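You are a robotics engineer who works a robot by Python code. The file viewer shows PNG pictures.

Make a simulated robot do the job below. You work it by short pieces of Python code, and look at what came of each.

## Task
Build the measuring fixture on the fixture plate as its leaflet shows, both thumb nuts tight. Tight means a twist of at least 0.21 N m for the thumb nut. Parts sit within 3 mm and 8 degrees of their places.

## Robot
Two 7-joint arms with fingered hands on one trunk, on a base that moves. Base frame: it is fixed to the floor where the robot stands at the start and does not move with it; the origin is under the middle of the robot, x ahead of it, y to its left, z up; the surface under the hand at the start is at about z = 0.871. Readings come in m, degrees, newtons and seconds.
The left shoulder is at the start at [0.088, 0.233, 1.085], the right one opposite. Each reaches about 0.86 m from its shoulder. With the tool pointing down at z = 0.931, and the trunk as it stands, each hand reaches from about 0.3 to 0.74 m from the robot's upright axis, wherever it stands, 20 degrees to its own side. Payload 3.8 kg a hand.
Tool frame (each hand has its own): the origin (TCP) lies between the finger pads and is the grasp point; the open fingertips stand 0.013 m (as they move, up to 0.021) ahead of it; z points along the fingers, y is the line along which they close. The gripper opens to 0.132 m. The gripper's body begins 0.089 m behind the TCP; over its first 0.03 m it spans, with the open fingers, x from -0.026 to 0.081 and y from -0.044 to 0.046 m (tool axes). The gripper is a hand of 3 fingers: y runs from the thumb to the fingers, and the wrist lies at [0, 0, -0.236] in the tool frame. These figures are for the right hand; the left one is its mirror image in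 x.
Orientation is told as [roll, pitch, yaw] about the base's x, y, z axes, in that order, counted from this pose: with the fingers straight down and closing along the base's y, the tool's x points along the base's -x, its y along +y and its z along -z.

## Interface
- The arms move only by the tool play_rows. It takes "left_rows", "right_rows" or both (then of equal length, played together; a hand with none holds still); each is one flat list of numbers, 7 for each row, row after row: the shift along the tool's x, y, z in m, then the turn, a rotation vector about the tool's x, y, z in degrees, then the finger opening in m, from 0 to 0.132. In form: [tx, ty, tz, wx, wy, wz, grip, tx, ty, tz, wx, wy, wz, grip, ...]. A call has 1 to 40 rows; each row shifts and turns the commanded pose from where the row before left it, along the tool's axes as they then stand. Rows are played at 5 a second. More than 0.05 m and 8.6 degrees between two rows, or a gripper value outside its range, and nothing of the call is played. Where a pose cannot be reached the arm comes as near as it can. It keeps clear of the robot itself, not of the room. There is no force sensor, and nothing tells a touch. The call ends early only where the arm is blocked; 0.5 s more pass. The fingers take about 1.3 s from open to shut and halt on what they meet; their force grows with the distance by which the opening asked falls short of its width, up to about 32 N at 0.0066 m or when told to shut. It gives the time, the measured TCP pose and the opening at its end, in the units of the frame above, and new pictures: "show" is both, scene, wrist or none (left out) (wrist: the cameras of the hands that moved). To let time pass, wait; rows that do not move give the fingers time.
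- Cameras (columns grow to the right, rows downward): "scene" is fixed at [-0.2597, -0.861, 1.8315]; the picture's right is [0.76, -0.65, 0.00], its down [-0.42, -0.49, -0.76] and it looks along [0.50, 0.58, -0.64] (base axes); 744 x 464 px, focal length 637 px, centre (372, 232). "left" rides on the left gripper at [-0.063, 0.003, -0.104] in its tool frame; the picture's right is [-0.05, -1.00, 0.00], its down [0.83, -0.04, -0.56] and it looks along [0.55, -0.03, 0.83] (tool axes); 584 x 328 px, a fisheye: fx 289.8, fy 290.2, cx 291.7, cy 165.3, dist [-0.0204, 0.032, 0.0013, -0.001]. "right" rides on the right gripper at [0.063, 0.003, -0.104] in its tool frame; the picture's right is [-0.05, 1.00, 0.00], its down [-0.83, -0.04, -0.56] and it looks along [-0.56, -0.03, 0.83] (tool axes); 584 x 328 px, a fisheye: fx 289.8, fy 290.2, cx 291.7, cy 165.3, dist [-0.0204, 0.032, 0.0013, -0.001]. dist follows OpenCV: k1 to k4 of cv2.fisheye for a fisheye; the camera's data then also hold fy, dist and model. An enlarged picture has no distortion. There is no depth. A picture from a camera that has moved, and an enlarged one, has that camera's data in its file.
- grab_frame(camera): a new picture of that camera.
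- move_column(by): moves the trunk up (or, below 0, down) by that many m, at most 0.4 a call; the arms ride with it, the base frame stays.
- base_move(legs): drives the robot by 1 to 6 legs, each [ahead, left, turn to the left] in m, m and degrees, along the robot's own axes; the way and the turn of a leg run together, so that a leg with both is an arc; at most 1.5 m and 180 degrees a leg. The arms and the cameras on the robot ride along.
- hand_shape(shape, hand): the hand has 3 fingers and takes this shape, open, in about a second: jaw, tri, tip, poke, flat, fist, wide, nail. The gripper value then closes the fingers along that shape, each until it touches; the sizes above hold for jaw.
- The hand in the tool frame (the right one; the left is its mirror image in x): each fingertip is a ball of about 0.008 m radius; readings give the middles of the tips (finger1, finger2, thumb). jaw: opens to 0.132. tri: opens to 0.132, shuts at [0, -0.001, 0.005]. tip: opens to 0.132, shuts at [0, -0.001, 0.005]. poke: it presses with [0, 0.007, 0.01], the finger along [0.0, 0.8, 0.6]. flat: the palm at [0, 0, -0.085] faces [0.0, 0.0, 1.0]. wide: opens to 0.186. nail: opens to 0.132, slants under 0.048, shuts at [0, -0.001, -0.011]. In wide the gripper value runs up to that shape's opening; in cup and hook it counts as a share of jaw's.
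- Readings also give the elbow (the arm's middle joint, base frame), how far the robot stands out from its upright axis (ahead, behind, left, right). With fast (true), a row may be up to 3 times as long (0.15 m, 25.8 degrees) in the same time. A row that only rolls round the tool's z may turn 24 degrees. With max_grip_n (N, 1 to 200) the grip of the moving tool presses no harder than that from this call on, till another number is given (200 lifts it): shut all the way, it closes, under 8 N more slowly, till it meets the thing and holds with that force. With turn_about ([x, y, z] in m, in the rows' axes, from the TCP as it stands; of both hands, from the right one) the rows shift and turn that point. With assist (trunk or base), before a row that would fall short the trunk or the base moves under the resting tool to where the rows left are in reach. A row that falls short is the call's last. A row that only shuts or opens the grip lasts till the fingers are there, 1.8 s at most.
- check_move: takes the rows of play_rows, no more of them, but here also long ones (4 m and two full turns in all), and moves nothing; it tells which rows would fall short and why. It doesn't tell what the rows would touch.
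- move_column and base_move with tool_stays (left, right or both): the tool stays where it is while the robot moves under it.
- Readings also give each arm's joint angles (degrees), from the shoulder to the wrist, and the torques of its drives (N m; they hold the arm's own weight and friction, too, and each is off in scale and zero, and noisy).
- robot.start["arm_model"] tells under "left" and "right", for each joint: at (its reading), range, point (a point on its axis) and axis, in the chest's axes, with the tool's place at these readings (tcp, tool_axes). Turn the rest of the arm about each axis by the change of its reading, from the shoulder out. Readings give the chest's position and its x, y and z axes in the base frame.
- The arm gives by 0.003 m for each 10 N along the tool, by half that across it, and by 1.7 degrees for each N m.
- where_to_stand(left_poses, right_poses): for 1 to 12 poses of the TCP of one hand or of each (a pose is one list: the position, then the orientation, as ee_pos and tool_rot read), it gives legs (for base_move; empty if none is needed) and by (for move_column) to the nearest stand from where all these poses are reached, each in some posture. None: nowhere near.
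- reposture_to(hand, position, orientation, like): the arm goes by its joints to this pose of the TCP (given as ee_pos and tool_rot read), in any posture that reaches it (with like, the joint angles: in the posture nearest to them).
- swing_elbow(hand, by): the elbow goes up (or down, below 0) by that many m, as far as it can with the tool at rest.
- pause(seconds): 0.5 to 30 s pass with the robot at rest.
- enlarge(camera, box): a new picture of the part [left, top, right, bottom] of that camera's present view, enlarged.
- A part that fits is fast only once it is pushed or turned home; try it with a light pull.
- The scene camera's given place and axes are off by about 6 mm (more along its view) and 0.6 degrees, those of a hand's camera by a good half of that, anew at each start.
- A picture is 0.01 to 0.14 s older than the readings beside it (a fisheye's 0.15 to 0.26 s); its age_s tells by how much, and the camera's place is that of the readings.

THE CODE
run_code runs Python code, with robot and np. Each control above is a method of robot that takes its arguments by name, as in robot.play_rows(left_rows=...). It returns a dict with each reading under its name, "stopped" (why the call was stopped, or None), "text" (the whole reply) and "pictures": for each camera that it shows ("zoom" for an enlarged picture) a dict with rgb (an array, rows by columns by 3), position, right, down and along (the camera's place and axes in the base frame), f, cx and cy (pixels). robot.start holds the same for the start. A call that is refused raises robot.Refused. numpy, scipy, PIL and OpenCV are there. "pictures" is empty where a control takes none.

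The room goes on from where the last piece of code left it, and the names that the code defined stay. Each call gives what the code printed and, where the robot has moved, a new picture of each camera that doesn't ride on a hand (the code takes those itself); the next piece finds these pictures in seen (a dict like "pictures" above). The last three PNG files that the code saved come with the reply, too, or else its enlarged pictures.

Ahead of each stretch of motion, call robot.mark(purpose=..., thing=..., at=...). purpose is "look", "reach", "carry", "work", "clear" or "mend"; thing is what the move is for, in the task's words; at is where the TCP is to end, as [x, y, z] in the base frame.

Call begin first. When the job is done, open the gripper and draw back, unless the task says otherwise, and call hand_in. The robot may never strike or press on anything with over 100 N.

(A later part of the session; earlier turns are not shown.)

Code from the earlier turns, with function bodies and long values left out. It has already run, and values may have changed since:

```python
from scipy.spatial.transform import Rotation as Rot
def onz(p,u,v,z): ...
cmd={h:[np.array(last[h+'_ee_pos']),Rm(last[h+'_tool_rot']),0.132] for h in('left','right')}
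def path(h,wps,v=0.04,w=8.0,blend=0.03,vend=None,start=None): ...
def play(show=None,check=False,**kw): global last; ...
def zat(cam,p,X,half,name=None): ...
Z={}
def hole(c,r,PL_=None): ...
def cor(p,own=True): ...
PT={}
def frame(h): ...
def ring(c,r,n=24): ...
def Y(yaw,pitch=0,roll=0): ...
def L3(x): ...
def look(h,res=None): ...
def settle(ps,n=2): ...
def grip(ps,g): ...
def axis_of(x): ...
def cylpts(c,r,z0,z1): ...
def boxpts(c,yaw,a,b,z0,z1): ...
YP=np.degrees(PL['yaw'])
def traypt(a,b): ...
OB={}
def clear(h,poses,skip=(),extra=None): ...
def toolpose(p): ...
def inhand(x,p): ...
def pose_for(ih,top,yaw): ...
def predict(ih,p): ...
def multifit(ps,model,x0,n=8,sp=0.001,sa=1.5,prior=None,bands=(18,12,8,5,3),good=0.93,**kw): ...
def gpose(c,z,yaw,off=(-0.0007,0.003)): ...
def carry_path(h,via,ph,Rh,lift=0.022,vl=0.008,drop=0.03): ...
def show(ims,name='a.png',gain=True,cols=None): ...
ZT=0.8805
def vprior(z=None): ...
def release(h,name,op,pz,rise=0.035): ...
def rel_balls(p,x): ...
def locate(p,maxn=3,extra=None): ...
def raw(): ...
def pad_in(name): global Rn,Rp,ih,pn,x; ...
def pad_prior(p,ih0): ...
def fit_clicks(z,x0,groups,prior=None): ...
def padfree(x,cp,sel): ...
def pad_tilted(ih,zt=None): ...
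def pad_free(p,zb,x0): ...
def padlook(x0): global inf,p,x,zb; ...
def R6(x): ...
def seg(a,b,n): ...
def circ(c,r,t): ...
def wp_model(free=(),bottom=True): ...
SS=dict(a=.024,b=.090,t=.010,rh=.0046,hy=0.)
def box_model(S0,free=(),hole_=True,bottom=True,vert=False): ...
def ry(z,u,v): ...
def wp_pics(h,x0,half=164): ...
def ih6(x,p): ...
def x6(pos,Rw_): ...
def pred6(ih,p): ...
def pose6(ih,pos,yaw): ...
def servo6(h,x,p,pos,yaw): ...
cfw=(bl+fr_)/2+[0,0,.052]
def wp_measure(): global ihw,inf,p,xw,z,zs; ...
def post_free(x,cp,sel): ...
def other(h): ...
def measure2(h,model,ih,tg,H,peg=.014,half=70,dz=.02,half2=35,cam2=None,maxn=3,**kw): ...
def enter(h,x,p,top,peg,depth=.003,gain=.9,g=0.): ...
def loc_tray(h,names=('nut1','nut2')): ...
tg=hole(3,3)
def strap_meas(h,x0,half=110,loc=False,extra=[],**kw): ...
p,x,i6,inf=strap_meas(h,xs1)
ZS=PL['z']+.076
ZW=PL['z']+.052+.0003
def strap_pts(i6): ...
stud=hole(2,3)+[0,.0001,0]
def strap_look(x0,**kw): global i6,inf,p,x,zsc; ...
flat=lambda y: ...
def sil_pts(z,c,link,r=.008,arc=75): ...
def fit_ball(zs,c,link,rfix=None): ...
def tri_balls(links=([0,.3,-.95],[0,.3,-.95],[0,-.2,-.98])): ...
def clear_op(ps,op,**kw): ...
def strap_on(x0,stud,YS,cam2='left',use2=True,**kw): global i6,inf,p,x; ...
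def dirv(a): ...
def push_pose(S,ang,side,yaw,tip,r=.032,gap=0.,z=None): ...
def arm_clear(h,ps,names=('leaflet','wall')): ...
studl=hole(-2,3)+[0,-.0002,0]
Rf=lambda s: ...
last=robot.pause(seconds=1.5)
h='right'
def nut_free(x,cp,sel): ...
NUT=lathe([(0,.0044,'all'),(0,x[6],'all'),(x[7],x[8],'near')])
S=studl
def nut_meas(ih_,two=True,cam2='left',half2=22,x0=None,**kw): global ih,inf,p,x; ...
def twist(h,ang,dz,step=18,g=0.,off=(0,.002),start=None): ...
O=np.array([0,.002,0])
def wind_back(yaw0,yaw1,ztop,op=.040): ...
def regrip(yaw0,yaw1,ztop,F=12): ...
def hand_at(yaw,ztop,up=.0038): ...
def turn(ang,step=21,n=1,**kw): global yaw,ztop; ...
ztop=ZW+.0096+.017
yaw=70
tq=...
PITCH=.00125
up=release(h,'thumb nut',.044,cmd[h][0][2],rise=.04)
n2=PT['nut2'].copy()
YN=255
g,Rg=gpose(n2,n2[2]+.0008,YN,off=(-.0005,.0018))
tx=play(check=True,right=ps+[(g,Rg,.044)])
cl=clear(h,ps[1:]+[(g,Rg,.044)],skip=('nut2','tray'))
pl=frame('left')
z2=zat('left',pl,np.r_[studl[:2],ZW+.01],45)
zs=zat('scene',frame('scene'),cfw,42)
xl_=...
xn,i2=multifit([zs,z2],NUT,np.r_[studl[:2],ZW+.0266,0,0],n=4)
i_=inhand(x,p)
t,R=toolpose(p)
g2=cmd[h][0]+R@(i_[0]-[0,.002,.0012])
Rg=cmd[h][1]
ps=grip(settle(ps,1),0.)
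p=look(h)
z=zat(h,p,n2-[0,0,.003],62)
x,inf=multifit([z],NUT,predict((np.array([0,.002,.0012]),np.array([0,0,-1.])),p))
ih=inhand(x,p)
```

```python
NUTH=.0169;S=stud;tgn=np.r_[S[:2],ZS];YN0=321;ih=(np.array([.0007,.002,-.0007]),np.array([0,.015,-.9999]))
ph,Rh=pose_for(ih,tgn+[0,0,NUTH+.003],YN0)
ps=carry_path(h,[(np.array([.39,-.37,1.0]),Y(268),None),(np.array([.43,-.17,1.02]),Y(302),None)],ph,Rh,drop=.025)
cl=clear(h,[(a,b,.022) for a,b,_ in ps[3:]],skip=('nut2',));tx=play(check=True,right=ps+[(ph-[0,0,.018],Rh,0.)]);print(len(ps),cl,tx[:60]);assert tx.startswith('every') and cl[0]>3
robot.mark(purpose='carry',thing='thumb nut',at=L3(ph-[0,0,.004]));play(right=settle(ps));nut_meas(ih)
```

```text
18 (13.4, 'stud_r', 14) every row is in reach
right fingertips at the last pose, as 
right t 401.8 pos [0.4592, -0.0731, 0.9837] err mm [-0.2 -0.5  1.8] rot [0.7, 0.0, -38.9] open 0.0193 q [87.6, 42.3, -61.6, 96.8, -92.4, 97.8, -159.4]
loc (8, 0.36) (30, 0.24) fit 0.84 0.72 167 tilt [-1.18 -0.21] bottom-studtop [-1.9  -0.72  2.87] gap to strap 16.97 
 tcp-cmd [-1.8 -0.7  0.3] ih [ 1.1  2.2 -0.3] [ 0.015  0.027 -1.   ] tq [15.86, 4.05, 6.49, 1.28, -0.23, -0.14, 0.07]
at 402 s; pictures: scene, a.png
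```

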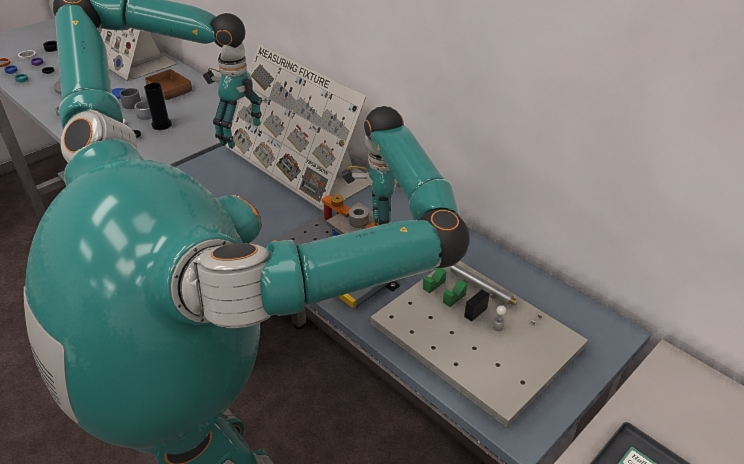

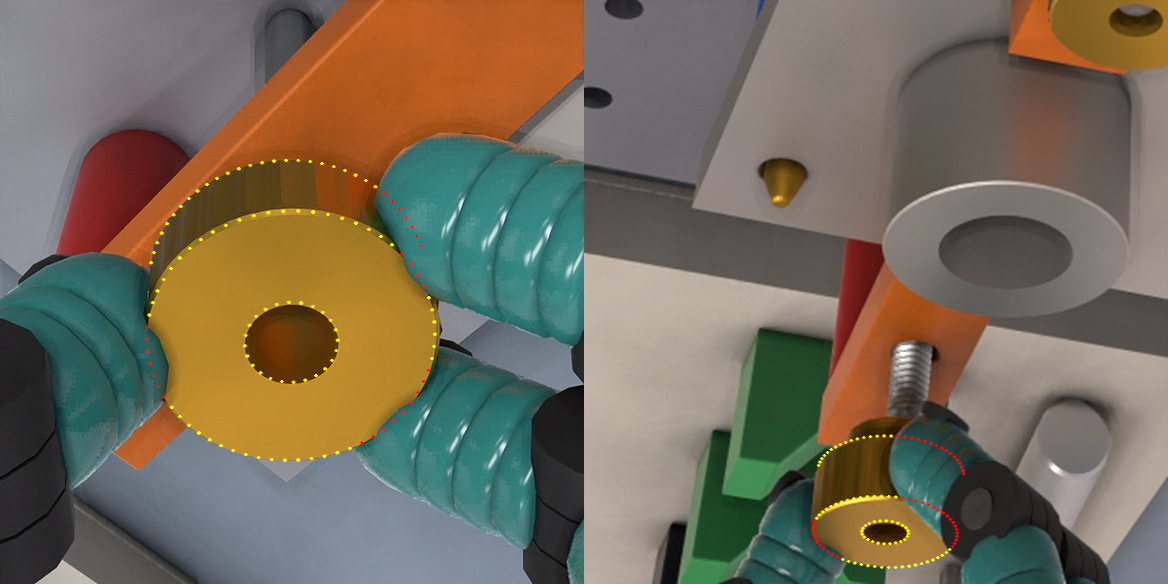

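```python
Rr=cmd[h][1];c=cmd[h][0]+[.0016,.0006,-.0019];robot.mark(purpose='work',thing='thumb nut',at=L3(c-[0,0,.015]))
play(right=settle([(c+[0,0,.001],Rr,0.),(c,Rr,0.)],2));nut_meas(ih)
b=x[:3]-axis_of(x)[:,2]*NUTH-tgn
if np.hypot(*b[:2])<.0016:
    c=cmd[h][0]-[b[0]*.7,b[1]*.7,0];play(right=settle([(c,Rr,0.),(c-[0,0,b[2]+.0005],Rr,0.),(c-[0,0,b[2]+.003],Rr,0.)],2));nut_meas(ih)
```

```text
right t 402.7 pos [0.46, -0.072, 0.9805] err mm [-1.   0.   0.5] rot [0.7, 0.0, -38.9] open 0.0193 q [87.5, 42.0, -61.8, 96.2, -92.7, 97.5, -159.7]
loc (8, 0.31) (30, 0.25) fit 0.36 0.8 166 tilt [-0.16  1.02] bottom-studtop [0.88 1.1  0.93] gap to strap 15.03 
 tcp-cmd [-0.2  0.1 -0.2] ih [ 1.1  2.2 -0.7] [-0.013  0.026 -1.   ] tq [16.38, 4.25, 6.59, 1.17, -0.13, -0.01, 0.07]
right t 403.8 pos [0.4603, -0.0716, 0.9774] err mm [-0.1  1.2  1.3] rot [0.7, -0.1, -38.9] open 0.0193 q [87.2, 42.0, -61.9, 96.5, -92.9, 97.3, -159.6]
loc (8, 0.31) (30, 0.24) fit 0.37 0.79 167 tilt [-1.13 -0.08] bottom-studtop [-0.47  0.43 -1.43] gap to strap 12.67 
 tcp-cmd [-1.1  0.4  1.2] ih [ 1.3  2.2 -1. ] [ 0.01   0.028 -1.   ] tq [15.98, 2.46, 5.84, 0.89, 0.0, -0.22, 0.04]
at 404 s; pictures: scene, a.png
```

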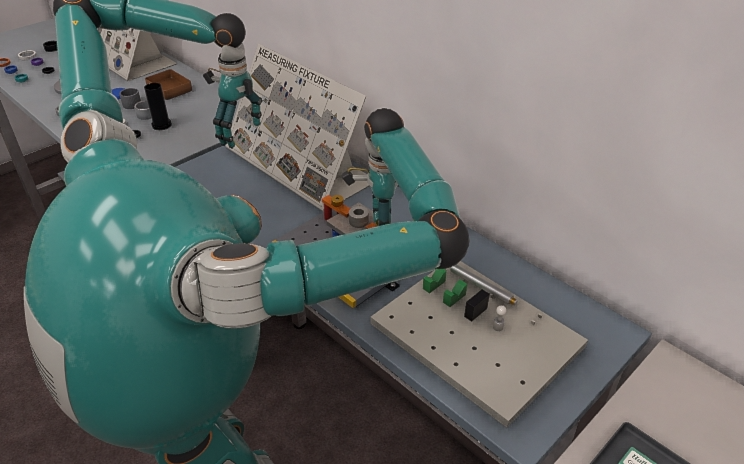

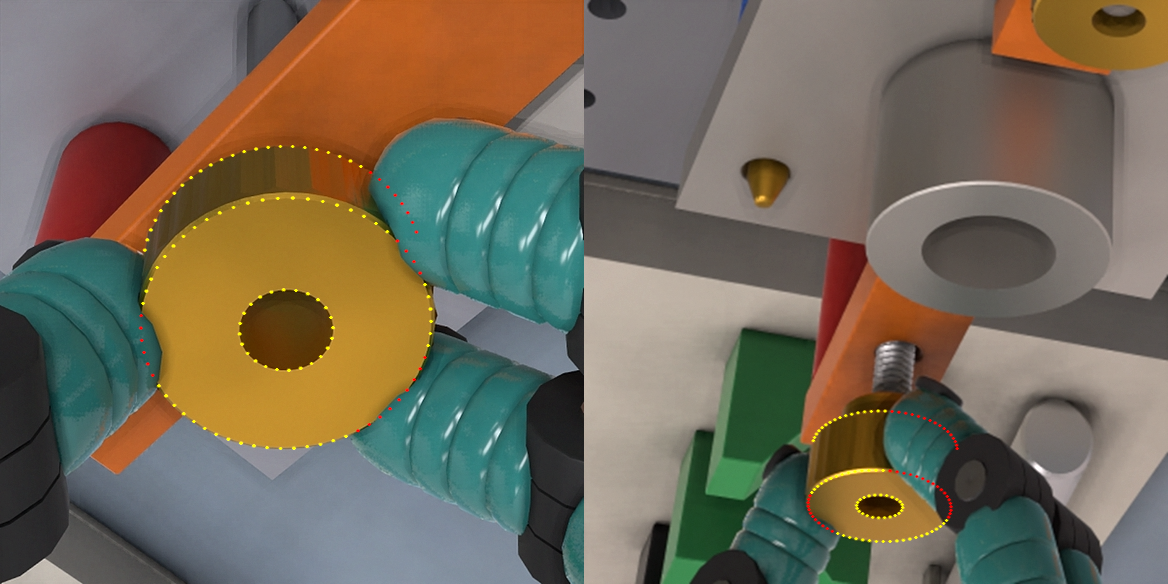

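```python
z0=x[2];c=cmd[h][0]+[.0002,-.0003,0];play(right=settle([(c-[0,0,.001],Rr,0.),(c-[0,0,.0022],Rr,0.)],2));nut_meas(ih)
if z0-x[2]>.0014:
    rem=x[2]-NUTH-ZW-.0096-.0053;c=cmd[h][0].copy();play(right=settle([(c-[0,0,rem*s],Rr,0.) for s in(.4,.8)]+[(c-[0,0,rem+.0012],Rr,0.)],2));nut_meas(ih)
```

```text
right t 404.7 pos [0.4606, -0.072, 0.9748] err mm [0.  1.1 0.9] rot [0.7, -0.1, -38.9] open 0.0193 q [86.9, 42.0, -62.1, 96.6, -93.2, 97.0, -159.6]
loc (8, 0.26) (30, 0.25) fit 0.41 0.78 170 tilt [-0.64  0.47] bottom-studtop [-0.4   0.08 -5.87] gap to strap 8.23 
 tcp-cmd [-1.1  0.3 -0.9] ih [ 1.2  2.1 -0.8] [-0.001  0.027 -1.   ] tq [15.88, 3.75, 6.48, 1.04, -0.02, -0.14, 0.07]
right t 405.8 pos [0.4611, -0.0714, 0.9708] err mm [0.5 1.7 1.1] rot [0.6, -0.3, -39.0] open 0.0195 q [86.6, 41.8, -62.4, 96.5, -93.6, 96.7, -159.6]
loc (7, 0.27) (30, 0.23) fit 0.39 0.76 165 tilt [-0.73 -0.13] bottom-studtop [ 0.06 -0.46 -9.03] gap to strap 5.07 
 tcp-cmd [-0.7  0.4 -0.3] ih [ 1.   1.6 -1.1] [ 0.006  0.022 -1.   ] tq [15.61, 1.39, 5.62, 1.67, 0.31, -0.78, 0.07]
at 406 s; pictures: scene, a.png
```

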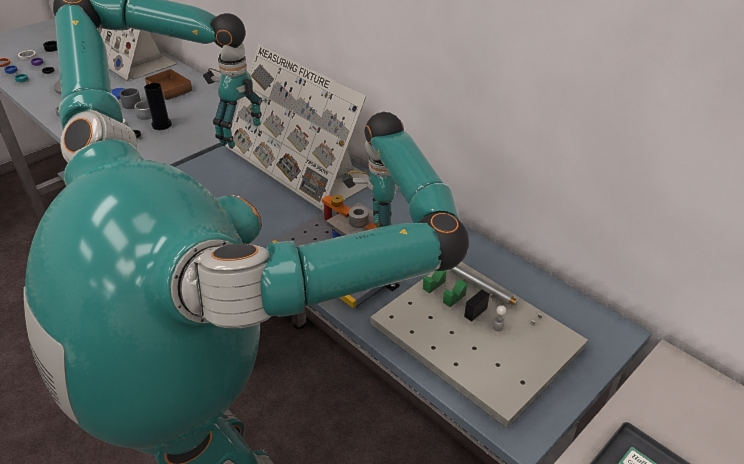

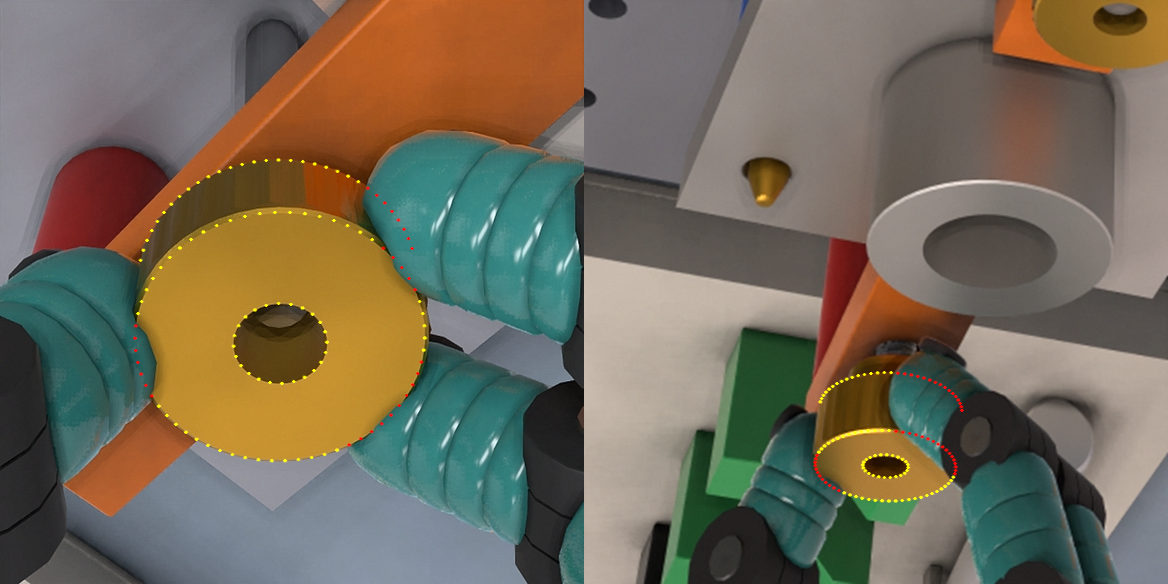

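```python
YA,YB=322,-2;z_before=x[2]
ps=twist(h,YB-321,-.0019,step=17,off=(.0006,.002));tx=play(check=True,right=ps);assert tx.startswith('every'),tx
play(right=settle(ps,1),fast=True);yaw=YB;print('tq',last['right_joint torques'])
AX=S[:2]+[.0008,-.0003];ztop=z_before-PITCH*323/360
def hand_at(yaw,ztop,up=.0028): R=Y(yaw);return np.r_[AX,ztop+up]-R@O,R
def wind_back(yaw0,yaw1,ztop,op=.040):
    p0,R0,_=cmd[h];ps=[(p0,R0,op)]
    ang=yaw1-yaw0;n=int(np.ceil(abs(ang)/23))+1;w=np.ones(n);w[0]=w[-1]=.5;rv=Rot.from_matrix(R0@Y(yaw0).T).as_rotvec();d0=p0-hand_at(yaw0,ztop)[0]
    for s in np.cumsum(w)/w.sum():
        P_,R_=hand_at(yaw0+ang*s,ztop);f=max(0,1-3*s);ps.append((P_+d0*f,Rot.from_rotvec(rv*f).as_matrix()@R_,op))
    return ps
for k in range(3):
    regrip(yaw,YA,ztop);yaw=YA;nut_meas(ih,x0=np.r_[S[:2],ztop,0,0]);print('expected gap',round((ztop-NUTH-ZW-.0096)*1e3,2))
    if abs(x[2]-ztop)>.0008: print('unexpected');break
    ztop=(ztop+x[2])/2
    ps=twist(h,YB-YA,-PITCH*(YA-YB)/360,step=21);play(right=settle(ps,1),fast=True);yaw=YB;ztop-=PITCH*(YA-YB)/360;print('tq',last['right_joint torques'])
```

```text
right t 410.2 pos [0.4615, -0.0727, 0.9691] err mm [-0.4  0.5  1.3] rot [0.6, -0.1, -1.9] open 0.0188 q [83.7, 40.4, -58.3, 95.8, -95.9, 99.7, 162.5]
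tq [13.53, 3.01, 4.22, 1.77, 0.21, -0.04, 0.08]
right t 416.1 pos [0.4599, -0.0705, 0.9716] err mm [ 0.2  2.  -0.7] rot [-0.4, 0.0, -37.6] open 0.0197 q [88.8, 42.2, -65.2, 95.9, -91.4, 95.5, -160.6]
loc (7, 0.23) (30, 0.23) fit 0.33 0.85 163 tilt [-0.14 -0.13] bottom-studtop [  0.03  -0.32 -10.02] gap to strap 4.08 
 tcp-cmd [-1.5  0.5 -1.6] ih [-0.9  2.1  1.1] [ 0.    -0.005 -1.   ] tq [15.75, 4.03, 6.1, 0.97, -0.15, 0.38, 0.06]
expected gap 3.95
right t 419.9 pos [0.4601, -0.0715, 0.9713] err mm [-0.7  1.4  0.2] rot [-0.1, 0.1, -1.9] open 0.0195 q [84.0, 39.9, -58.7, 95.5, -95.8, 100.3, 162.8]
tq [16.07, 3.72, 6.38, 0.8, -0.37, -0.08, 0.07]
right t 425.8 pos [0.4599, -0.0714, 0.9717] err mm [0.2 1.1 0.5] rot [-0.1, 0.0, -37.9] open 0.0215 q [88.6, 42.2, -65.4, 95.8, -91.5, 95.0, -160.8]
loc (7, 0.41) (30, 0.24) fit 0.31 0.85 168 tilt [-0.45 -0.11] bottom-studtop [  0.02  -0.34 -11.14] gap to strap 2.96 
 tcp-cmd [-0.6  0.2 -1.4] ih [0.  1.8 1.3] [ 0.005  0.004 -1.   ] tq [16.36, 4.14, 6.59, 1.04, -0.25, -0.03, 0.07]
expected gap 2.89
right t 429.7 pos [0.46, -0.0721, 0.9693] err mm [-0.8  0.8 -0.8] rot [0.0, 0.2, -2.0] open 0.0198 q [84.5, 40.1, -59.1, 95.5, -95.5, 100.0, 162.9]
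tq [14.85, 3.73, 5.62, 1.43, -0.26, -0.15, 0.09]
right t 435.6 pos [0.4595, -0.0714, 0.9691] err mm [-0.2  1.1 -1. ] rot [-0.2, -0.1, -37.8] open 0.022 q [88.9, 42.3, -65.7, 95.9, -91.5, 95.0, -160.8]
loc (7, 0.24) (30, 0.24) fit 0.39 0.76 171 tilt [-0.56 -0.37] bottom-studtop [  0.05  -0.44 -12.32] gap to strap 1.78 
 tcp-cmd [-0.8  0.1 -2. ] ih [-0.   1.9  0.8] [ 0.008  0.    -1.   ] tq [16.2, 4.21, 6.37, 0.98, -0.15, 0.15, 0.09]
expected gap 1.8
right t 439.5 pos [0.4597, -0.0721, 0.9679] err mm [-1.1  0.8 -1.1] rot [-0.1, 0.3, -1.9] open 0.0199 q [84.2, 40.0, -59.3, 95.4, -95.6, 99.8, 162.7]
tq [15.7, 4.37, 6.42, 1.29, -0.21, -0.09, 0.11]
at 439 s; pictures: scene, a.png
```

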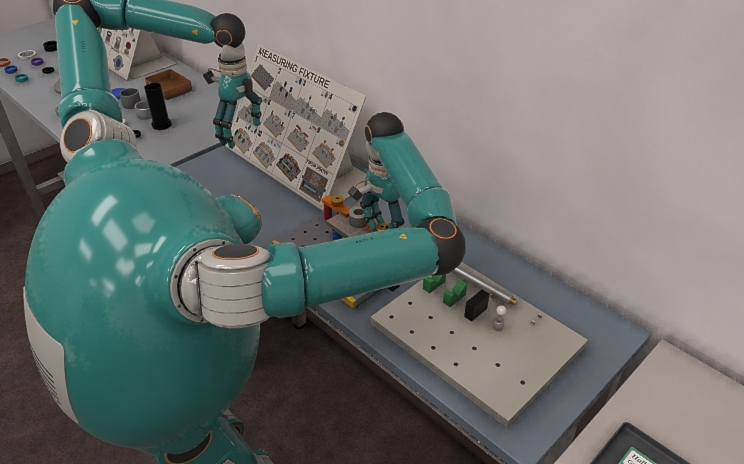

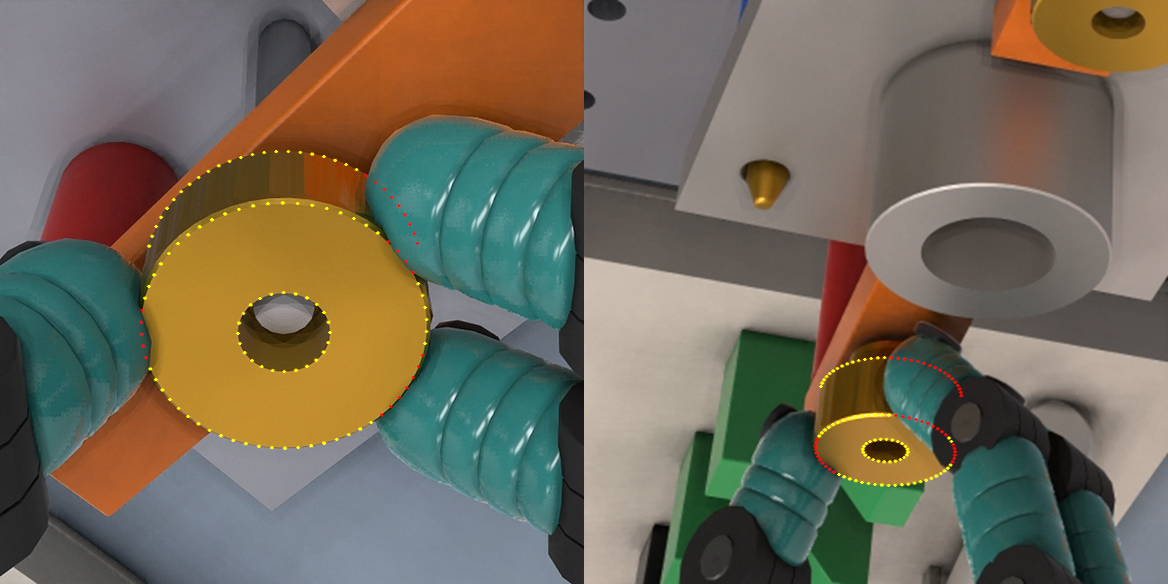

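```python
def hand_at(yaw,ztop,up=.0038): R=Y(yaw);return np.r_[AX,ztop+up]-R@O,R
regrip(yaw,YA,ztop,F=28);yaw=YA;nut_meas(ih,x0=np.r_[S[:2],ztop,0,0]);ztop=x[2]
tq=turn(110)
while tq<.2 and yaw>60: tq=turn(28,step=14)
PITCH=.0004
while tq<.48 and yaw>10: tq=turn(12,step=6);print('   ',last['right_joint torques'])
PITCH=.00125
p=look(h);z=zat(h,p,np.r_[S[:2],ztop],70);pl=frame('left');show([z,zat('left',pl,np.r_[S[:2],ztop],25)])
```

```text
right t 445.6 pos [0.4618, -0.072, 0.9684] err mm [ 2.1  0.5 -1.6] rot [-0.2, -0.2, -37.9] open 0.0199 q [88.7, 42.2, -65.9, 95.5, -91.7, 94.8, -161.0]
loc (7, 0.21) (30, 0.24) fit 0.39 0.84 165 tilt [-0.54  0.01] bottom-studtop [  0.12  -0.43 -13.44] gap to strap 0.66 
 tcp-cmd [ 0.7 -0.6 -2.8] ih [1.5 1.6 1. ] [ 0.001  0.003 -1.   ] tq [16.43, 2.97, 6.6, 1.18, 0.2, -0.26, 0.06]
yaw 212 read 212.3 tq7 0.08 open 0.02 None
yaw 184 read 184.2 tq7 0.08 open 0.02 None
yaw 156 read 156.5 tq7 0.15 open 0.02 None
yaw 128 read 128.7 tq7 0.17 open 0.0203 None
yaw 100 read 100.8 tq7 0.26 open 0.0203 None
yaw 88 read 88.8 tq7 0.31 open 0.0203 None
    [16.28, 5.95, 6.42, 0.08, -0.72, 0.96, 0.31]
yaw 76 read 77.0 tq7 0.35 open 0.02 None
    [16.59, 5.71, 5.71, 1.06, -0.17, 1.16, 0.35]
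yaw 64 read 64.6 tq7 0.29 open 0.0191 None
    [17.04, 4.95, 7.09, 0.25, -0.52, -0.07, 0.29]
yaw 52 read 53.0 tq7 0.41 open 0.0191 None
    [17.7, 4.84, 7.99, -0.29, -0.98, -0.48, 0.41]
yaw 40 read 40.9 tq7 0.35 open 0.0194 None
    [18.55, 4.64, 7.44, -0.17, -1.02, -0.18, 0.35]
yaw 28 read 29.1 tq7 0.58 open 0.0194 None
    [18.53, 5.29, 7.35, -0.28, -1.28, -0.23, 0.58]
at 456 s; pictures: scene, a.png
```

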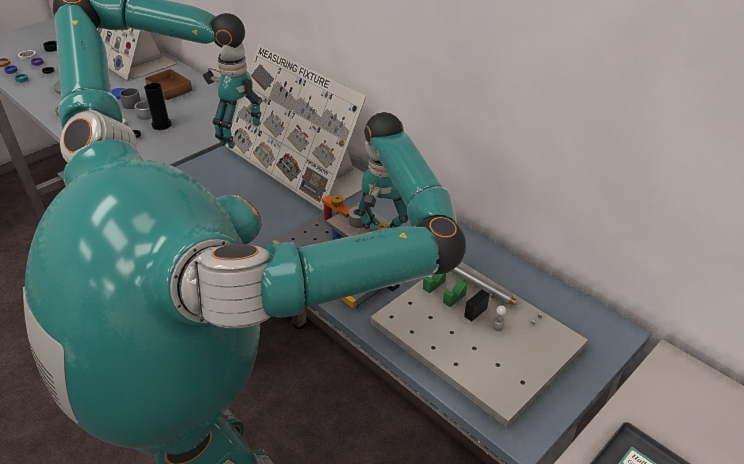

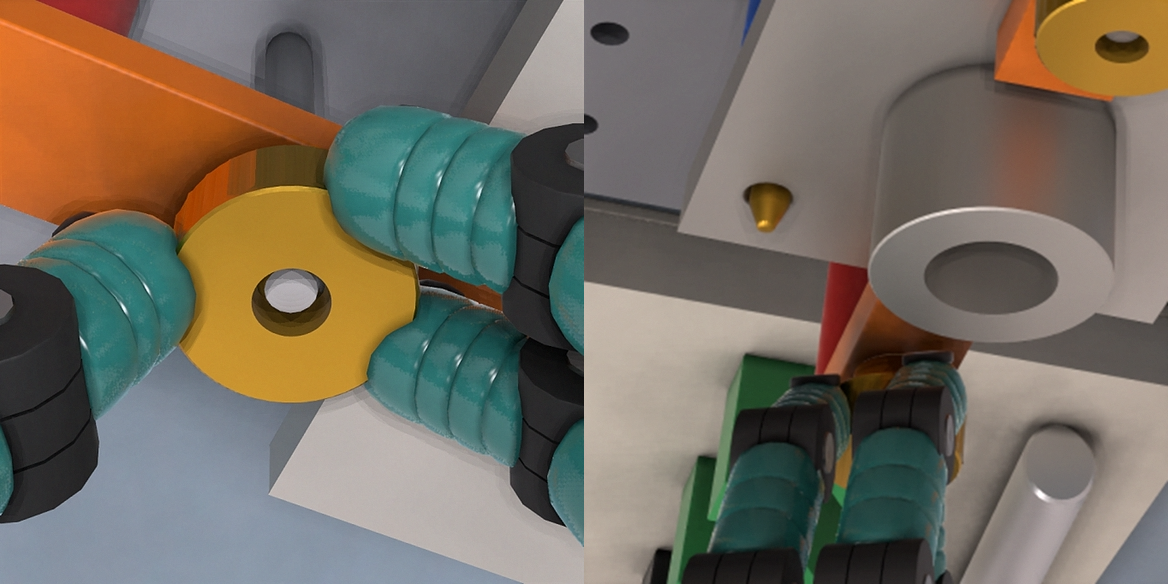

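```python
for k in range(2): last=robot.pause(seconds=.5);print(last['right_joint torques'])
ps_=frame('scene');Z['S4_v']=zat('scene',ps_,np.array([.50,-.27,.9]),40);Z['S4_sh']=zat('scene',ps_,np.array([.53,-.33,.9]),40)
show([Z['S4_v'],Z['S4_sh']]);print([ (k,Z[k]['rgb'].shape) for k in('R0_a','R0_b','R0_c','R0_d','R0_e','S_tray1','S_tray2','S_tray3')])
```

```text
[18.02, 5.4, 7.71, -0.2, -1.32, -0.28, 0.54]
[18.25, 5.44, 7.53, -0.3, -1.29, -0.27, 0.54]
[('R0_a', (584, 584, 3)), ('R0_b', (584, 584, 3)), ('R0_c', (584, 584, 3)), ('R0_d', (584, 584, 3)), ('R0_e', (584, 584, 3)), ('S_tray1', (464, 744, 3)), ('S_tray2', (464, 744, 3)), ('S_tray3', (464, 744, 3))]
at 457 s; pictures: scene, a.png
```

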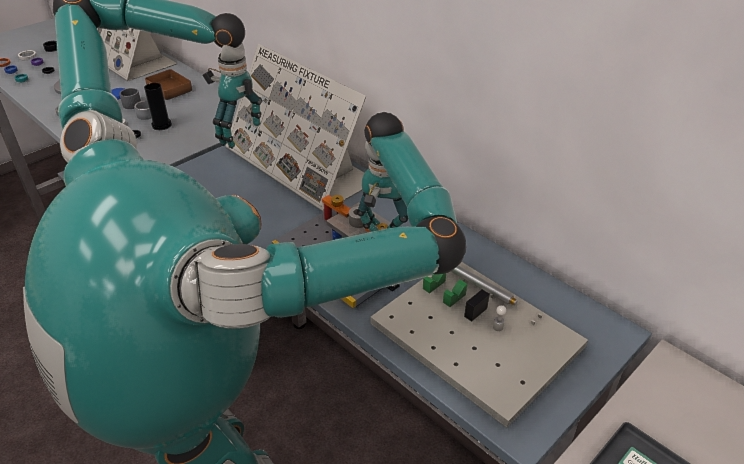

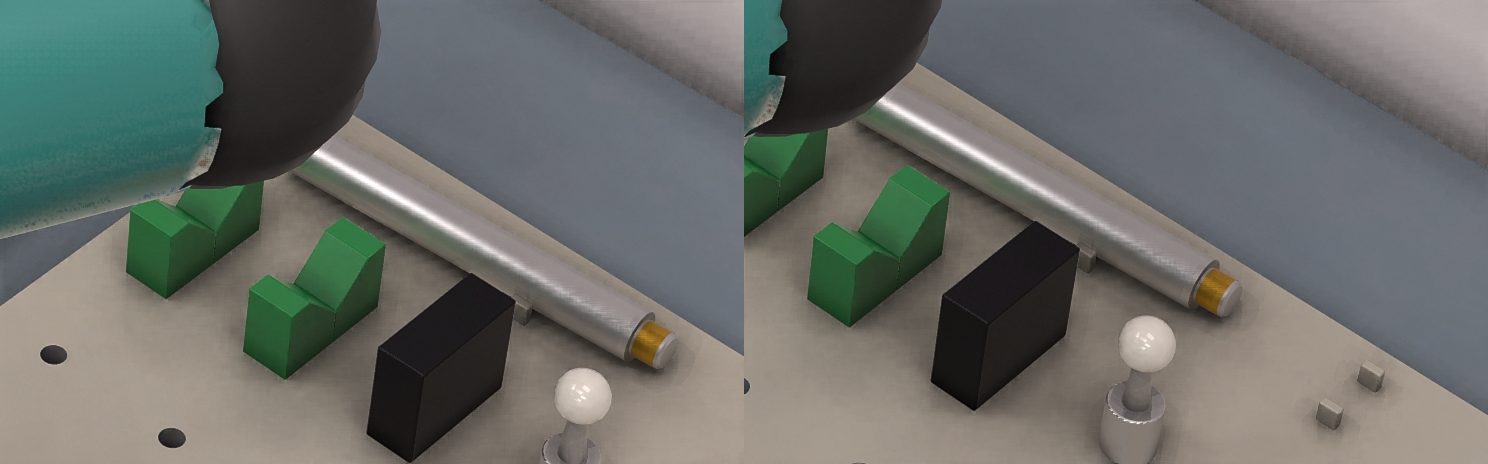

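```python
OB['nut2']=cylpts(stud,.0142,ZW+.01,ZW+.027)
VS=dict(L=.052,W=.020,H=.032,vw=.017,vd=.017)
def poly_model(verts_fn,faces,edges_skip=(),free=(),S0=None,occ=None,dens=700):
    """convex-ish solid; origin at the middle of the underside"""
    def model(x,cp,sel):
        S=dict(S0);S.update({k:x[6+i] for i,k in enumerate(free)});V=verts_fn(S);R=R6(x);c=R.T@(cp-x[:3])
        if sel is None:
            E={}
            for f in faces:
                n=np.zeros(3)
                for i in range(len(f)): n+=np.cross(V[f[i]],V[f[(i+1)%len(f)]])
                n/=np.linalg.norm(n);d=c-V[list(f)].mean(0);cs=n@d/np.linalg.norm(d)
                for i in range(len(f)): E.setdefault(tuple(sorted((f[i],f[(i+1)%len(f)]))),[]).append(cs)
            es=[(e,max(4,int(np.linalg.norm(V[e[0]]-V[e[1]])*dens))) for e,cs in E.items() if max(cs)>.08 and e not in edges_skip];sel=dict(es=es)
        P=[seg(V[a],V[b],n) for (a,b),n in sel['es']];X=np.vstack([p[0] for p in P]);T=np.vstack([p[1] for p in P])
        if 'ok' not in sel:
            ok=np.ones(len(X),bool)
            if occ:
                d=(c-X)/np.linalg.norm(c-X,axis=1,keepdims=True)
                for s in np.arange(.0015,.06,.001): ok&=~occ(X+d*s,S)
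            sel['ok']=ok
        return X[sel['ok']]@R.T+x[:3],T[sel['ok']]@R.T,sel
    return model
def v_verts(S):
    l,w,H=S['L']/2,S['W']/2,S['H'];pr=[(-l,0),(l,0),(l,H),(S['vw'],H),(0,H-S['vd']),(-S['vw'],H),(-l,H)]
    return np.array([(a,-w,b) for a,b in pr]+[(a,w,b) for a,b in pr])
def prism_faces(n): return [tuple(range(n)),tuple(range(2*n-1,n-1,-1))]+[(i,i+n,(i+1)%n+n,(i+1)%n) for i in range(n)]
v_occ=lambda Q,S:(abs(Q[:,0])<S['L']/2-3e-4)&(abs(Q[:,1])<S['W']/2-3e-4)&(Q[:,2]>3e-4)&(Q[:,2]<np.minimum(S['H'],S['H']-S['vd']+abs(Q[:,0])*S['vd']/S['vw'])-3e-4)
def VM(free=()): return poly_model(v_verts,prism_faces(7),free=free,S0=VS,occ=v_occ)
BS=dict(L=.052,W=.020,H=.042)
def b_verts(S):
    l,w,H=S['L']/2,S['W']/2,S['H'];pr=[(-l,0),(l,0),(l,H),(-l,H)];return np.array([(a,-w,b) for a,b in pr]+[(a,w,b) for a,b in pr])
def BM(free=()): return poly_model(b_verts,prism_faces(4),free=free,S0=BS)
ont=lambda y:np.r_[(y[2]-ZT)/1e-5,y[3]/1e-4,y[4]/1e-4]
z=Z['S4_v'];xv2,i1=multifit([z,Z['S4_sh']],VM(list(VS)),np.r_[traypt(.075,-.056),0,0,np.radians(YP),list(VS.values())],prior=ont,n=4,bands=(12,8,5,3));print(xv2[:3],np.degrees(xv2[5]),np.round(xv2[6:]*1e3,2),i1['inl'])
xb,i2=multifit([z,Z['S4_sh']],BM(list(BS)),np.r_[traypt(.075,-.112),0,0,np.radians(YP),list(BS.values())],prior=ont,n=4,bands=(12,8,5,3));print(xb[:3],np.degrees(xb[5]),np.round(xb[6:]*1e3,2),i2['inl'])
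show([i1['ims'][0],i2['ims'][1]])
```

```text
[ 0.487  -0.2687  0.8805] 3.671913727629018 [51.96 19.53 31.4  15.96 14.8 ] 0.94
[ 0.4908 -0.3245  0.8805] 4.093402211377227 [51.32 19.64 42.6 ] 1.0
at 457 s; pictures: a.png
```

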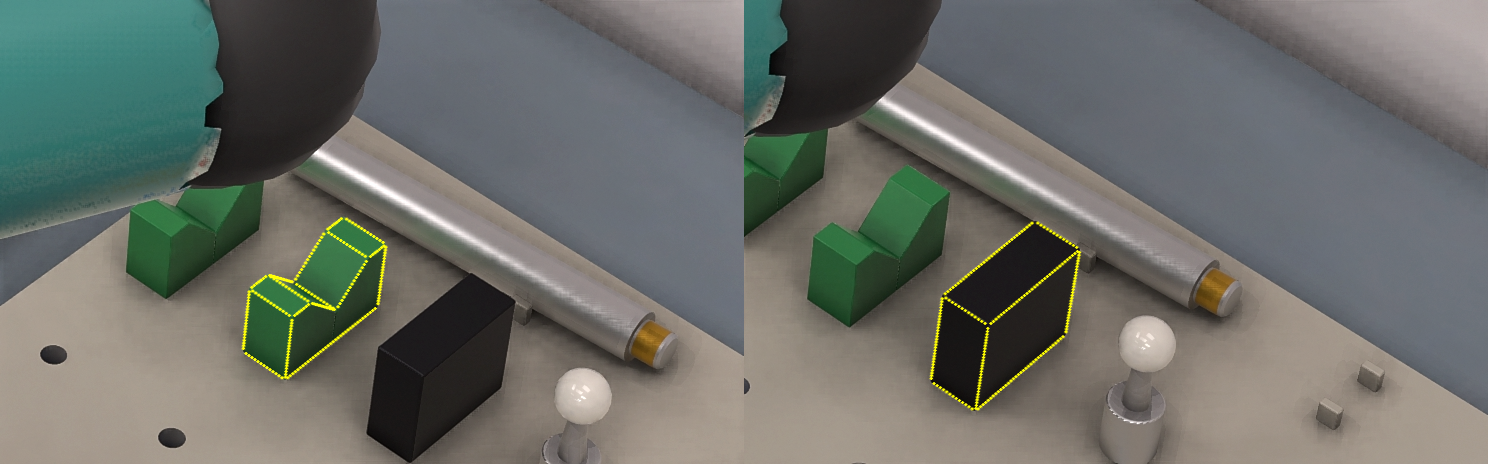

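```python
VS.update(L=.0517,W=.0197,H=.0316,vw=.016,vd=.0152);BS.update(L=.0515,W=.0196,H=.0428)
cv1=traypt(.0755,0);cv2_=np.array([.487,-.2687,ZT]);cst=np.array([.4907,-.3246,ZT]);print(cv1,traypt(.0755,-.056),traypt(.0755,-.112))
def vpts(c,yaw,z0):
    B=boxpts([0,0],0,.052,.02,0,.032);B=B[B[:,2]<=np.minimum(.032,.0165+abs(B[:,0]))+1e-6];a,b=np.meshgrid(np.linspace(-.016,.016,11),np.linspace(-.01,.01,6));B=np.vstack([B,np.stack([a.ravel(),b.ravel(),.0165+abs(a.ravel())],1)])
    return B@Rot.from_euler('z',yaw,degrees=True).as_matrix().T+[c[0],c[1],z0]
OB['v1']=vpts(cv1,YP,ZT);OB['v2']=vpts(cv2_,YP,ZT);OB['stop']=boxpts(cst,YP,.052,.02,ZT,ZT+.043)
b=PT['ball'];OB['ball']=np.vstack([cylpts(b,.010,ZT,ZT+.022),cylpts(b,.004,ZT+.022,b[2])]+[ring(b+[0,0,.008*np.sin(a)],.008*np.cos(a)+1e-4,14) for a in np.linspace(-1.2,1.57,8)])
q=cor(Z['S4_sh']);print('shaft gold tip',onz(q,488,299,ZT+.01),'shoulder',onz(q,461,283,ZT+.01));q=cor(Z['S3_sr']);print('plain end',onz(q,392,446,ZT+.01))
for zt in(.022,.026,.030,.034,.038):
    g,Rg=gpose(cst,ZT+zt,YP+180,off=(-.001,.001));print(zt,clear(h,[(g,Rg,.032)],skip=('stop','tray')))
for zt in(.017,.019):
    g,Rg=gpose(cv2_,ZT+zt,YP+180,off=(-.001,.001));print('v2',zt,clear(h,[(g,Rg,.032)],skip=('stop','tray','v2')))
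```

```text
[ 0.4834 -0.2129  0.8805] [ 0.4869 -0.2688  0.8805] [ 0.4904 -0.3246  0.8805]
shaft gold tip [ 0.5667 -0.3651  0.8905] shoulder [ 0.5656 -0.3538  0.8905]
plain end [ 0.5482 -0.2085  0.8905]
0.022 (0.1, 'ball', 0)
0.026 (1.1, 'ball', 0)
0.03 (2.1, 'ball', 0)
0.034 (3.0, 'ball', 0)
0.038 (4.0, 'ball', 0)
v2 0.017 (6.2, 'v1', 0)
v2 0.019 (7.1, 'v1', 0)
at 457 s; pictures: none, as the robot has not moved
```

```python
shA=np.array([.5545,-.195,ZT+.01]);shB=np.array([.5667,-.365,ZT+.01]);ax=(shB-shA)/np.linalg.norm(shB-shA);e1=np.cross(ax,[0,0,1])
OB['shaft']=np.vstack([shA+ax*s+.01*(np.outer(np.cos(np.linspace(0,6.28,16)),e1)+np.outer(np.sin(np.linspace(0,6.28,16)),[0,0,1])) for s in np.arange(0,.171,.004)])
up=release(h,'thumb nut',.044,cmd[h][0][2],rise=.04)
YBk=YP+180;g,Rg=gpose(cst,ZT+.034,YBk,off=(-.001,.001))
ps=path(h,[(up[0],Y(42),.044,.025),(np.array([.475,-.2,1.02]),Y(125),.034),(g+[0,0,.075],Rg,.031),(g+[0,0,.032],Rg,.031,.02)],w=14,v=.04)
tx=play(check=True,right=ps+[(g,Rg,.031)]);cl=clear(h,ps[1:]+[(g,Rg,.031)],skip=('stop','tray'));print(len(ps),cl,tx[:60]);assert tx.startswith('every') and cl[0]>2
robot.mark(purpose='reach',thing='stop block',at=L3(g));play(right=settle(ps,2),fast=True)
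def blk_meas(model,x0,half=110,loc=None,cam2=None,half2=30,H=.02,**kw):
    global p,x,i6,inf
    p=look(h);lo=None
    if loc=='plate': lo=locate(p,3)
    if len(x0)==2: x0=pred6(x0,p)
    zs=[zat(h,p,x0[:3]+[0,0,H],half)];l2=None
    if cam2: p2=frame(cam2);l2=locate(p2,2) if cam2!='scene' else None;zs.append(zat(cam2,p2,x0[:3]+[0,0,.01],half2))
    for z in zs: z['rgb']=np.clip(255*(z['rgb']/255.)**kw.get('gam',1),0,255).astype(np.uint8)
    kw.pop('gam',0);x,inf=multifit(zs,model,x0,rot3=True,**kw);t,R=toolpose(p);i6=ih6(x,p);inf['z']=zs
    print(lo and lo[:2],l2 and l2[:2],'fit',inf['inl'],inf['med'],inf['n'],'pos',x[:3],'rot',np.round(np.degrees(x[3:]),2),'| in tool',np.round(i6[0]*1e3,1),'long',np.round(i6[1][:,0],3),'up',np.round(i6[1][:,2],3),'tcp-cmd',np.round((t-cmd[h][0])*1e3,1));show(inf['ims'])
blk_meas(BM(),np.r_[cst,0,0,np.radians(YP)],prior=flat,gam=.6,n=8)
```

```text
right t 458.4 pos [0.4609, -0.0733, 0.9694] err mm [-0.9 -0.6  0.3] rot [-0.5, 0.3, 28.3] open 0.0441 q [84.9, 40.2, -60.0, 95.3, -95.4, 99.6, 132.4]
15 (3.5, 'ball', 14) every row is in reach
right fingertips at the last pose, as 
right t 461.9 pos [0.4927, -0.3225, 0.946] err mm [ 1.1  1.  -0.5] rot [0.2, -0.2, -176.1] open 0.0336 q [72.0, 69.3, -56.5, 92.7, -92.1, 92.1, -55.6]
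None None fit 0.85 0.24 169 pos [ 0.4903 -0.3228  0.8814] rot [0.03 0.2  3.68] | in tool [-1.9  2.1 63.9] long [ 1.     0.006 -0.002] up [-0.002  0.004 -1.   ] tcp-cmd [ 0.8  3.2 -1.2]
at 462 s; pictures: scene, a.png
```

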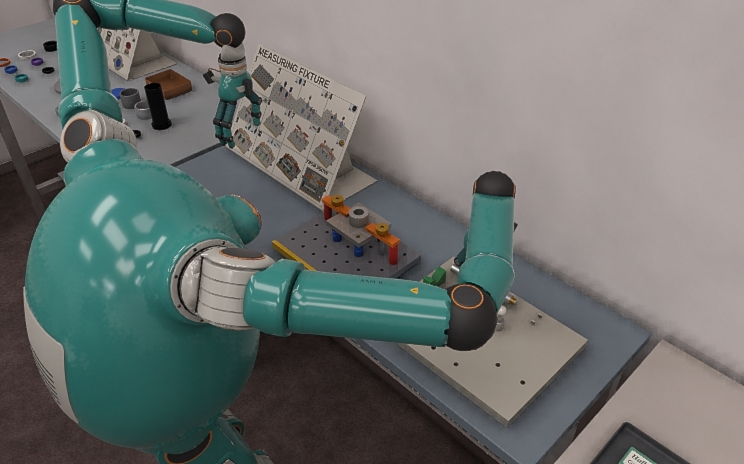

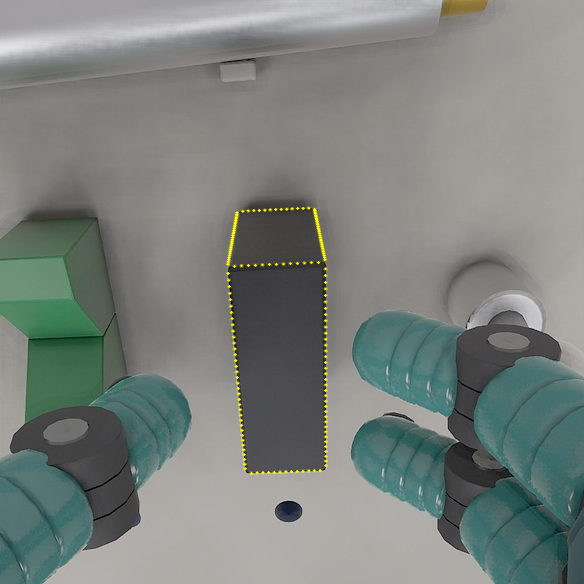

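```python
t,R=toolpose(p);Rg=cmd[h][1];g2=cmd[h][0]+R@np.array([-.001,.0006,0])+[0,0,-.030]
ps=path(h,[(g2+[0,0,.016],Rg,.030,.014),(g2,Rg,.030,.010)]);ps=grip(settle(ps,1),0.);play(right=settle(ps,2),max_grip_n=15)
blk_meas(BM(),x,prior=None,gam=.6,n=8,half=120);print(last['right_fingertips'])
```

```text
right t 464.5 pos [0.4923, -0.3225, 0.9184] err mm [1.6 1.7 1.9] rot [0.2, -0.2, -176.1] open 0.0151 q [69.5, 68.3, -57.5, 92.3, -94.1, 89.2, -55.8]
None None fit 0.96 0.35 140 pos [ 0.4908 -0.323   0.8811] rot [-1.19  0.96  3.74] | in tool [-3.3  0.9 35.3] long [1.    0.005 0.014] up [ 0.014 -0.015 -1.   ] tcp-cmd [ 3.5  2.6 -0.1]
[[0.0124, 0.0158, 0.0047], [-0.0126, 0.0165, 0.0057], [-0.0005, -0.0154, 0.0033]]
at 465 s; pictures: scene, a.png
```

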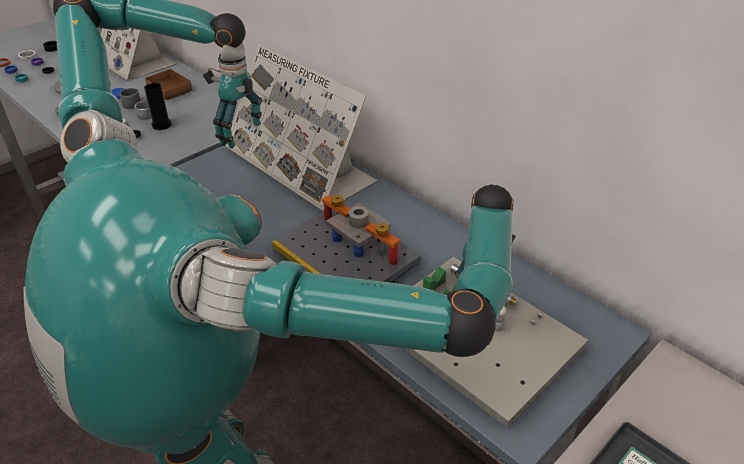

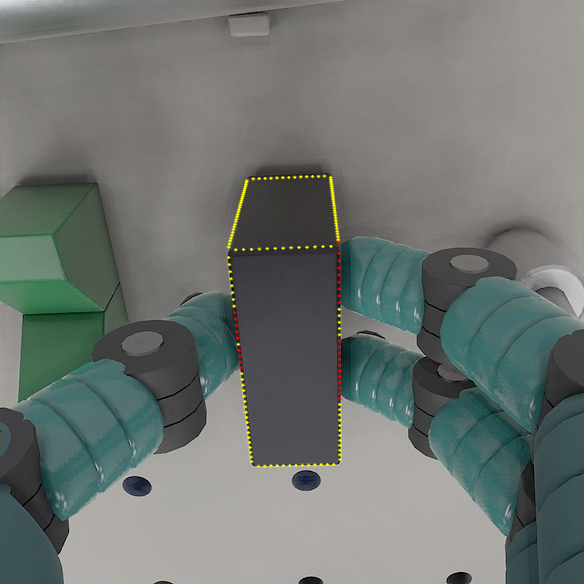

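```python
def blk_pts(i6,H): W=np.vstack([boxpts([0,0],0,.052,.02,0,H)[::3],cylpts([.018,0],.004,-.014,0),cylpts([-.018,0],.004,-.014,0)]);return (i6[0]+W@i6[1].T,np.zeros(len(W))+.0005)
def carry_blk(name,ob,col,H,via,hover=.019):
    global tg
    tg=(hole(col,0)+hole(col,1))/2;i_=(i6[0],Rot.from_matrix([i6[1],Y(YBk).T@Rot.from_euler('z',YP,degrees=True).as_matrix()]).mean().as_matrix())
    ph,Rh=pose6(i_,tg+[0,0,hover],YP);ps=carry_path(h,[(v,Rh,None) for v in via],ph,Rh,drop=.03)
    cl=clear(h,[(a,b,.018) for a,b,_ in ps[3:]],extra=blk_pts(i6,H),skip=(ob,'plate'));tx=play(check=True,right=ps+[(ph-[0,0,hover+.002],Rh,0.)]);print(len(ps),cl,clear(h,[(ph-[0,0,hover],Rh,.032)],skip=(ob,'plate')),tx[:200]);assert tx.startswith('every') and cl[0]>4
    robot.mark(purpose='carry',thing=name,at=L3(ph-[0,0,hover]));play(right=settle(ps))
def pegs():
    Rb=R6(x);P=[x[:3]+Rb@[s*.018,0,-.014]-(tg+dirv(YP)*s*.018) for s in(-1,1)];print('pegs front/back',np.round(P[0]*1e3,2),np.round(P[1]*1e3,2),'base',np.round((x[:3]-tg)*1e3,2),'yaw err',round(np.degrees(x[5])-YP,2));return P
carry_blk('stop block','stop',-3,.043,[np.array([.44,-.27,.995]),np.array([.375,-.12,1.0])])
blk_meas(BM(),i6,loc='plate',cam2='left',half2=40,gam=.6,n=8,half=120,sa=2);P=pegs()
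```

```text
19 (14.9, 'wp', 11) (18.7, 'wp', 0) every row is in reach
right fingertips at the last pose, as now bent (base frame): [[0.374, 0.09, 0.914], [0.35, 0.088, 0.914], [0.36, 0.121, 0.915]]
right t 468.9 pos [0.3619, 0.1054, 0.939] err mm [ 0.   0.8 -2.1] rot [-0.2, 0.2, -176.1] open 0.015 q [92.8, 15.4, -69.0, 91.7, -96.8, 94.1, -0.2]
(14, 0.27) (34, 0.31) fit 0.93 0.21 281 pos [0.3586 0.1065 0.9045] rot [ 0.21 -0.88  3.34] | in tool [-2.2  0.4 35.1] long [ 1.     0.011 -0.011] up [-0.011  0.001 -1.   ] tcp-cmd [-1.2  2.3 -1.5]
pegs front/back [0.01 2.91 3.53] [0.01 2.75 4.09] base [-0.2   2.78 17.81] yaw err -0.25
at 469 s; pictures: scene, a.png
```

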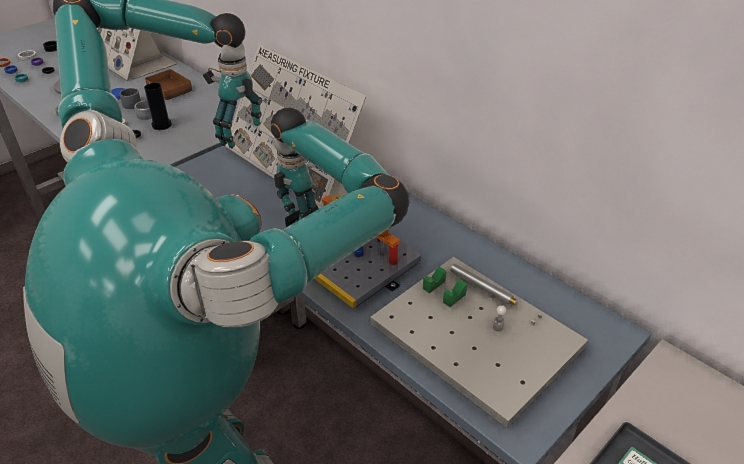

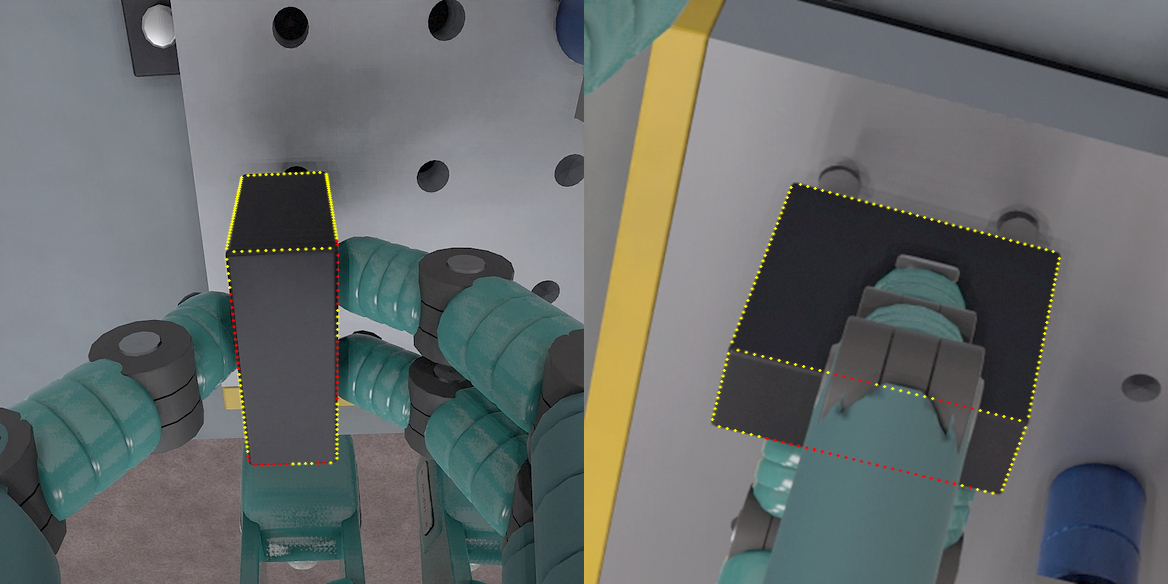

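```python
def blk_servo(zgap,gain=.8,rot=True):
    pn,Rn=servo6(h,x,p,tg+[0,0,.014+zgap],YP)
    if not rot:
        Rb=R6(x);tipc=x[:3]+Rb@[0,0,-.014];pn=cmd[h][0]+(tg+[0,0,zgap]-tipc);Rn=cmd[h][1]
    pn[:2]=cmd[h][0][:2]+(pn-cmd[h][0])[:2]*gain;return pn,Rn
pn,Rn=blk_servo(.0014);robot.mark(purpose='work',thing='stop block',at=L3(pn-[0,0,.0155]))
play(right=settle([(pn+[0,0,.001],Rn,0.),(pn,Rn,0.)],2));blk_meas(BM(),i6,loc='plate',cam2='left',half2=40,gam=.6,n=6,half=120,sa=1);P=pegs()
```

```text
right t 469.8 pos [0.3604, 0.1033, 0.9382] err mm [-2.   0.8 -0.4] rot [-0.1, -0.4, -176.0] open 0.015 q [92.3, 15.9, -69.0, 91.8, -96.4, 94.1, -0.7]
(14, 0.33) (4, 0.26) fit 0.95 0.27 283 pos [0.3585 0.1027 0.9019] rot [ 0.41 -0.21  3.24] | in tool [-2.2  0.2 35.1] long [ 1.     0.013 -0.011] up [-0.011  0.004 -1.   ] tcp-cmd [-1.5  0.6 -1.6]
pegs front/back [-0.24 -0.75  1.08] [-0.23 -0.97  1.22] base [-0.29 -0.96 15.15] yaw err -0.35
at 470 s; pictures: scene, a.png
```

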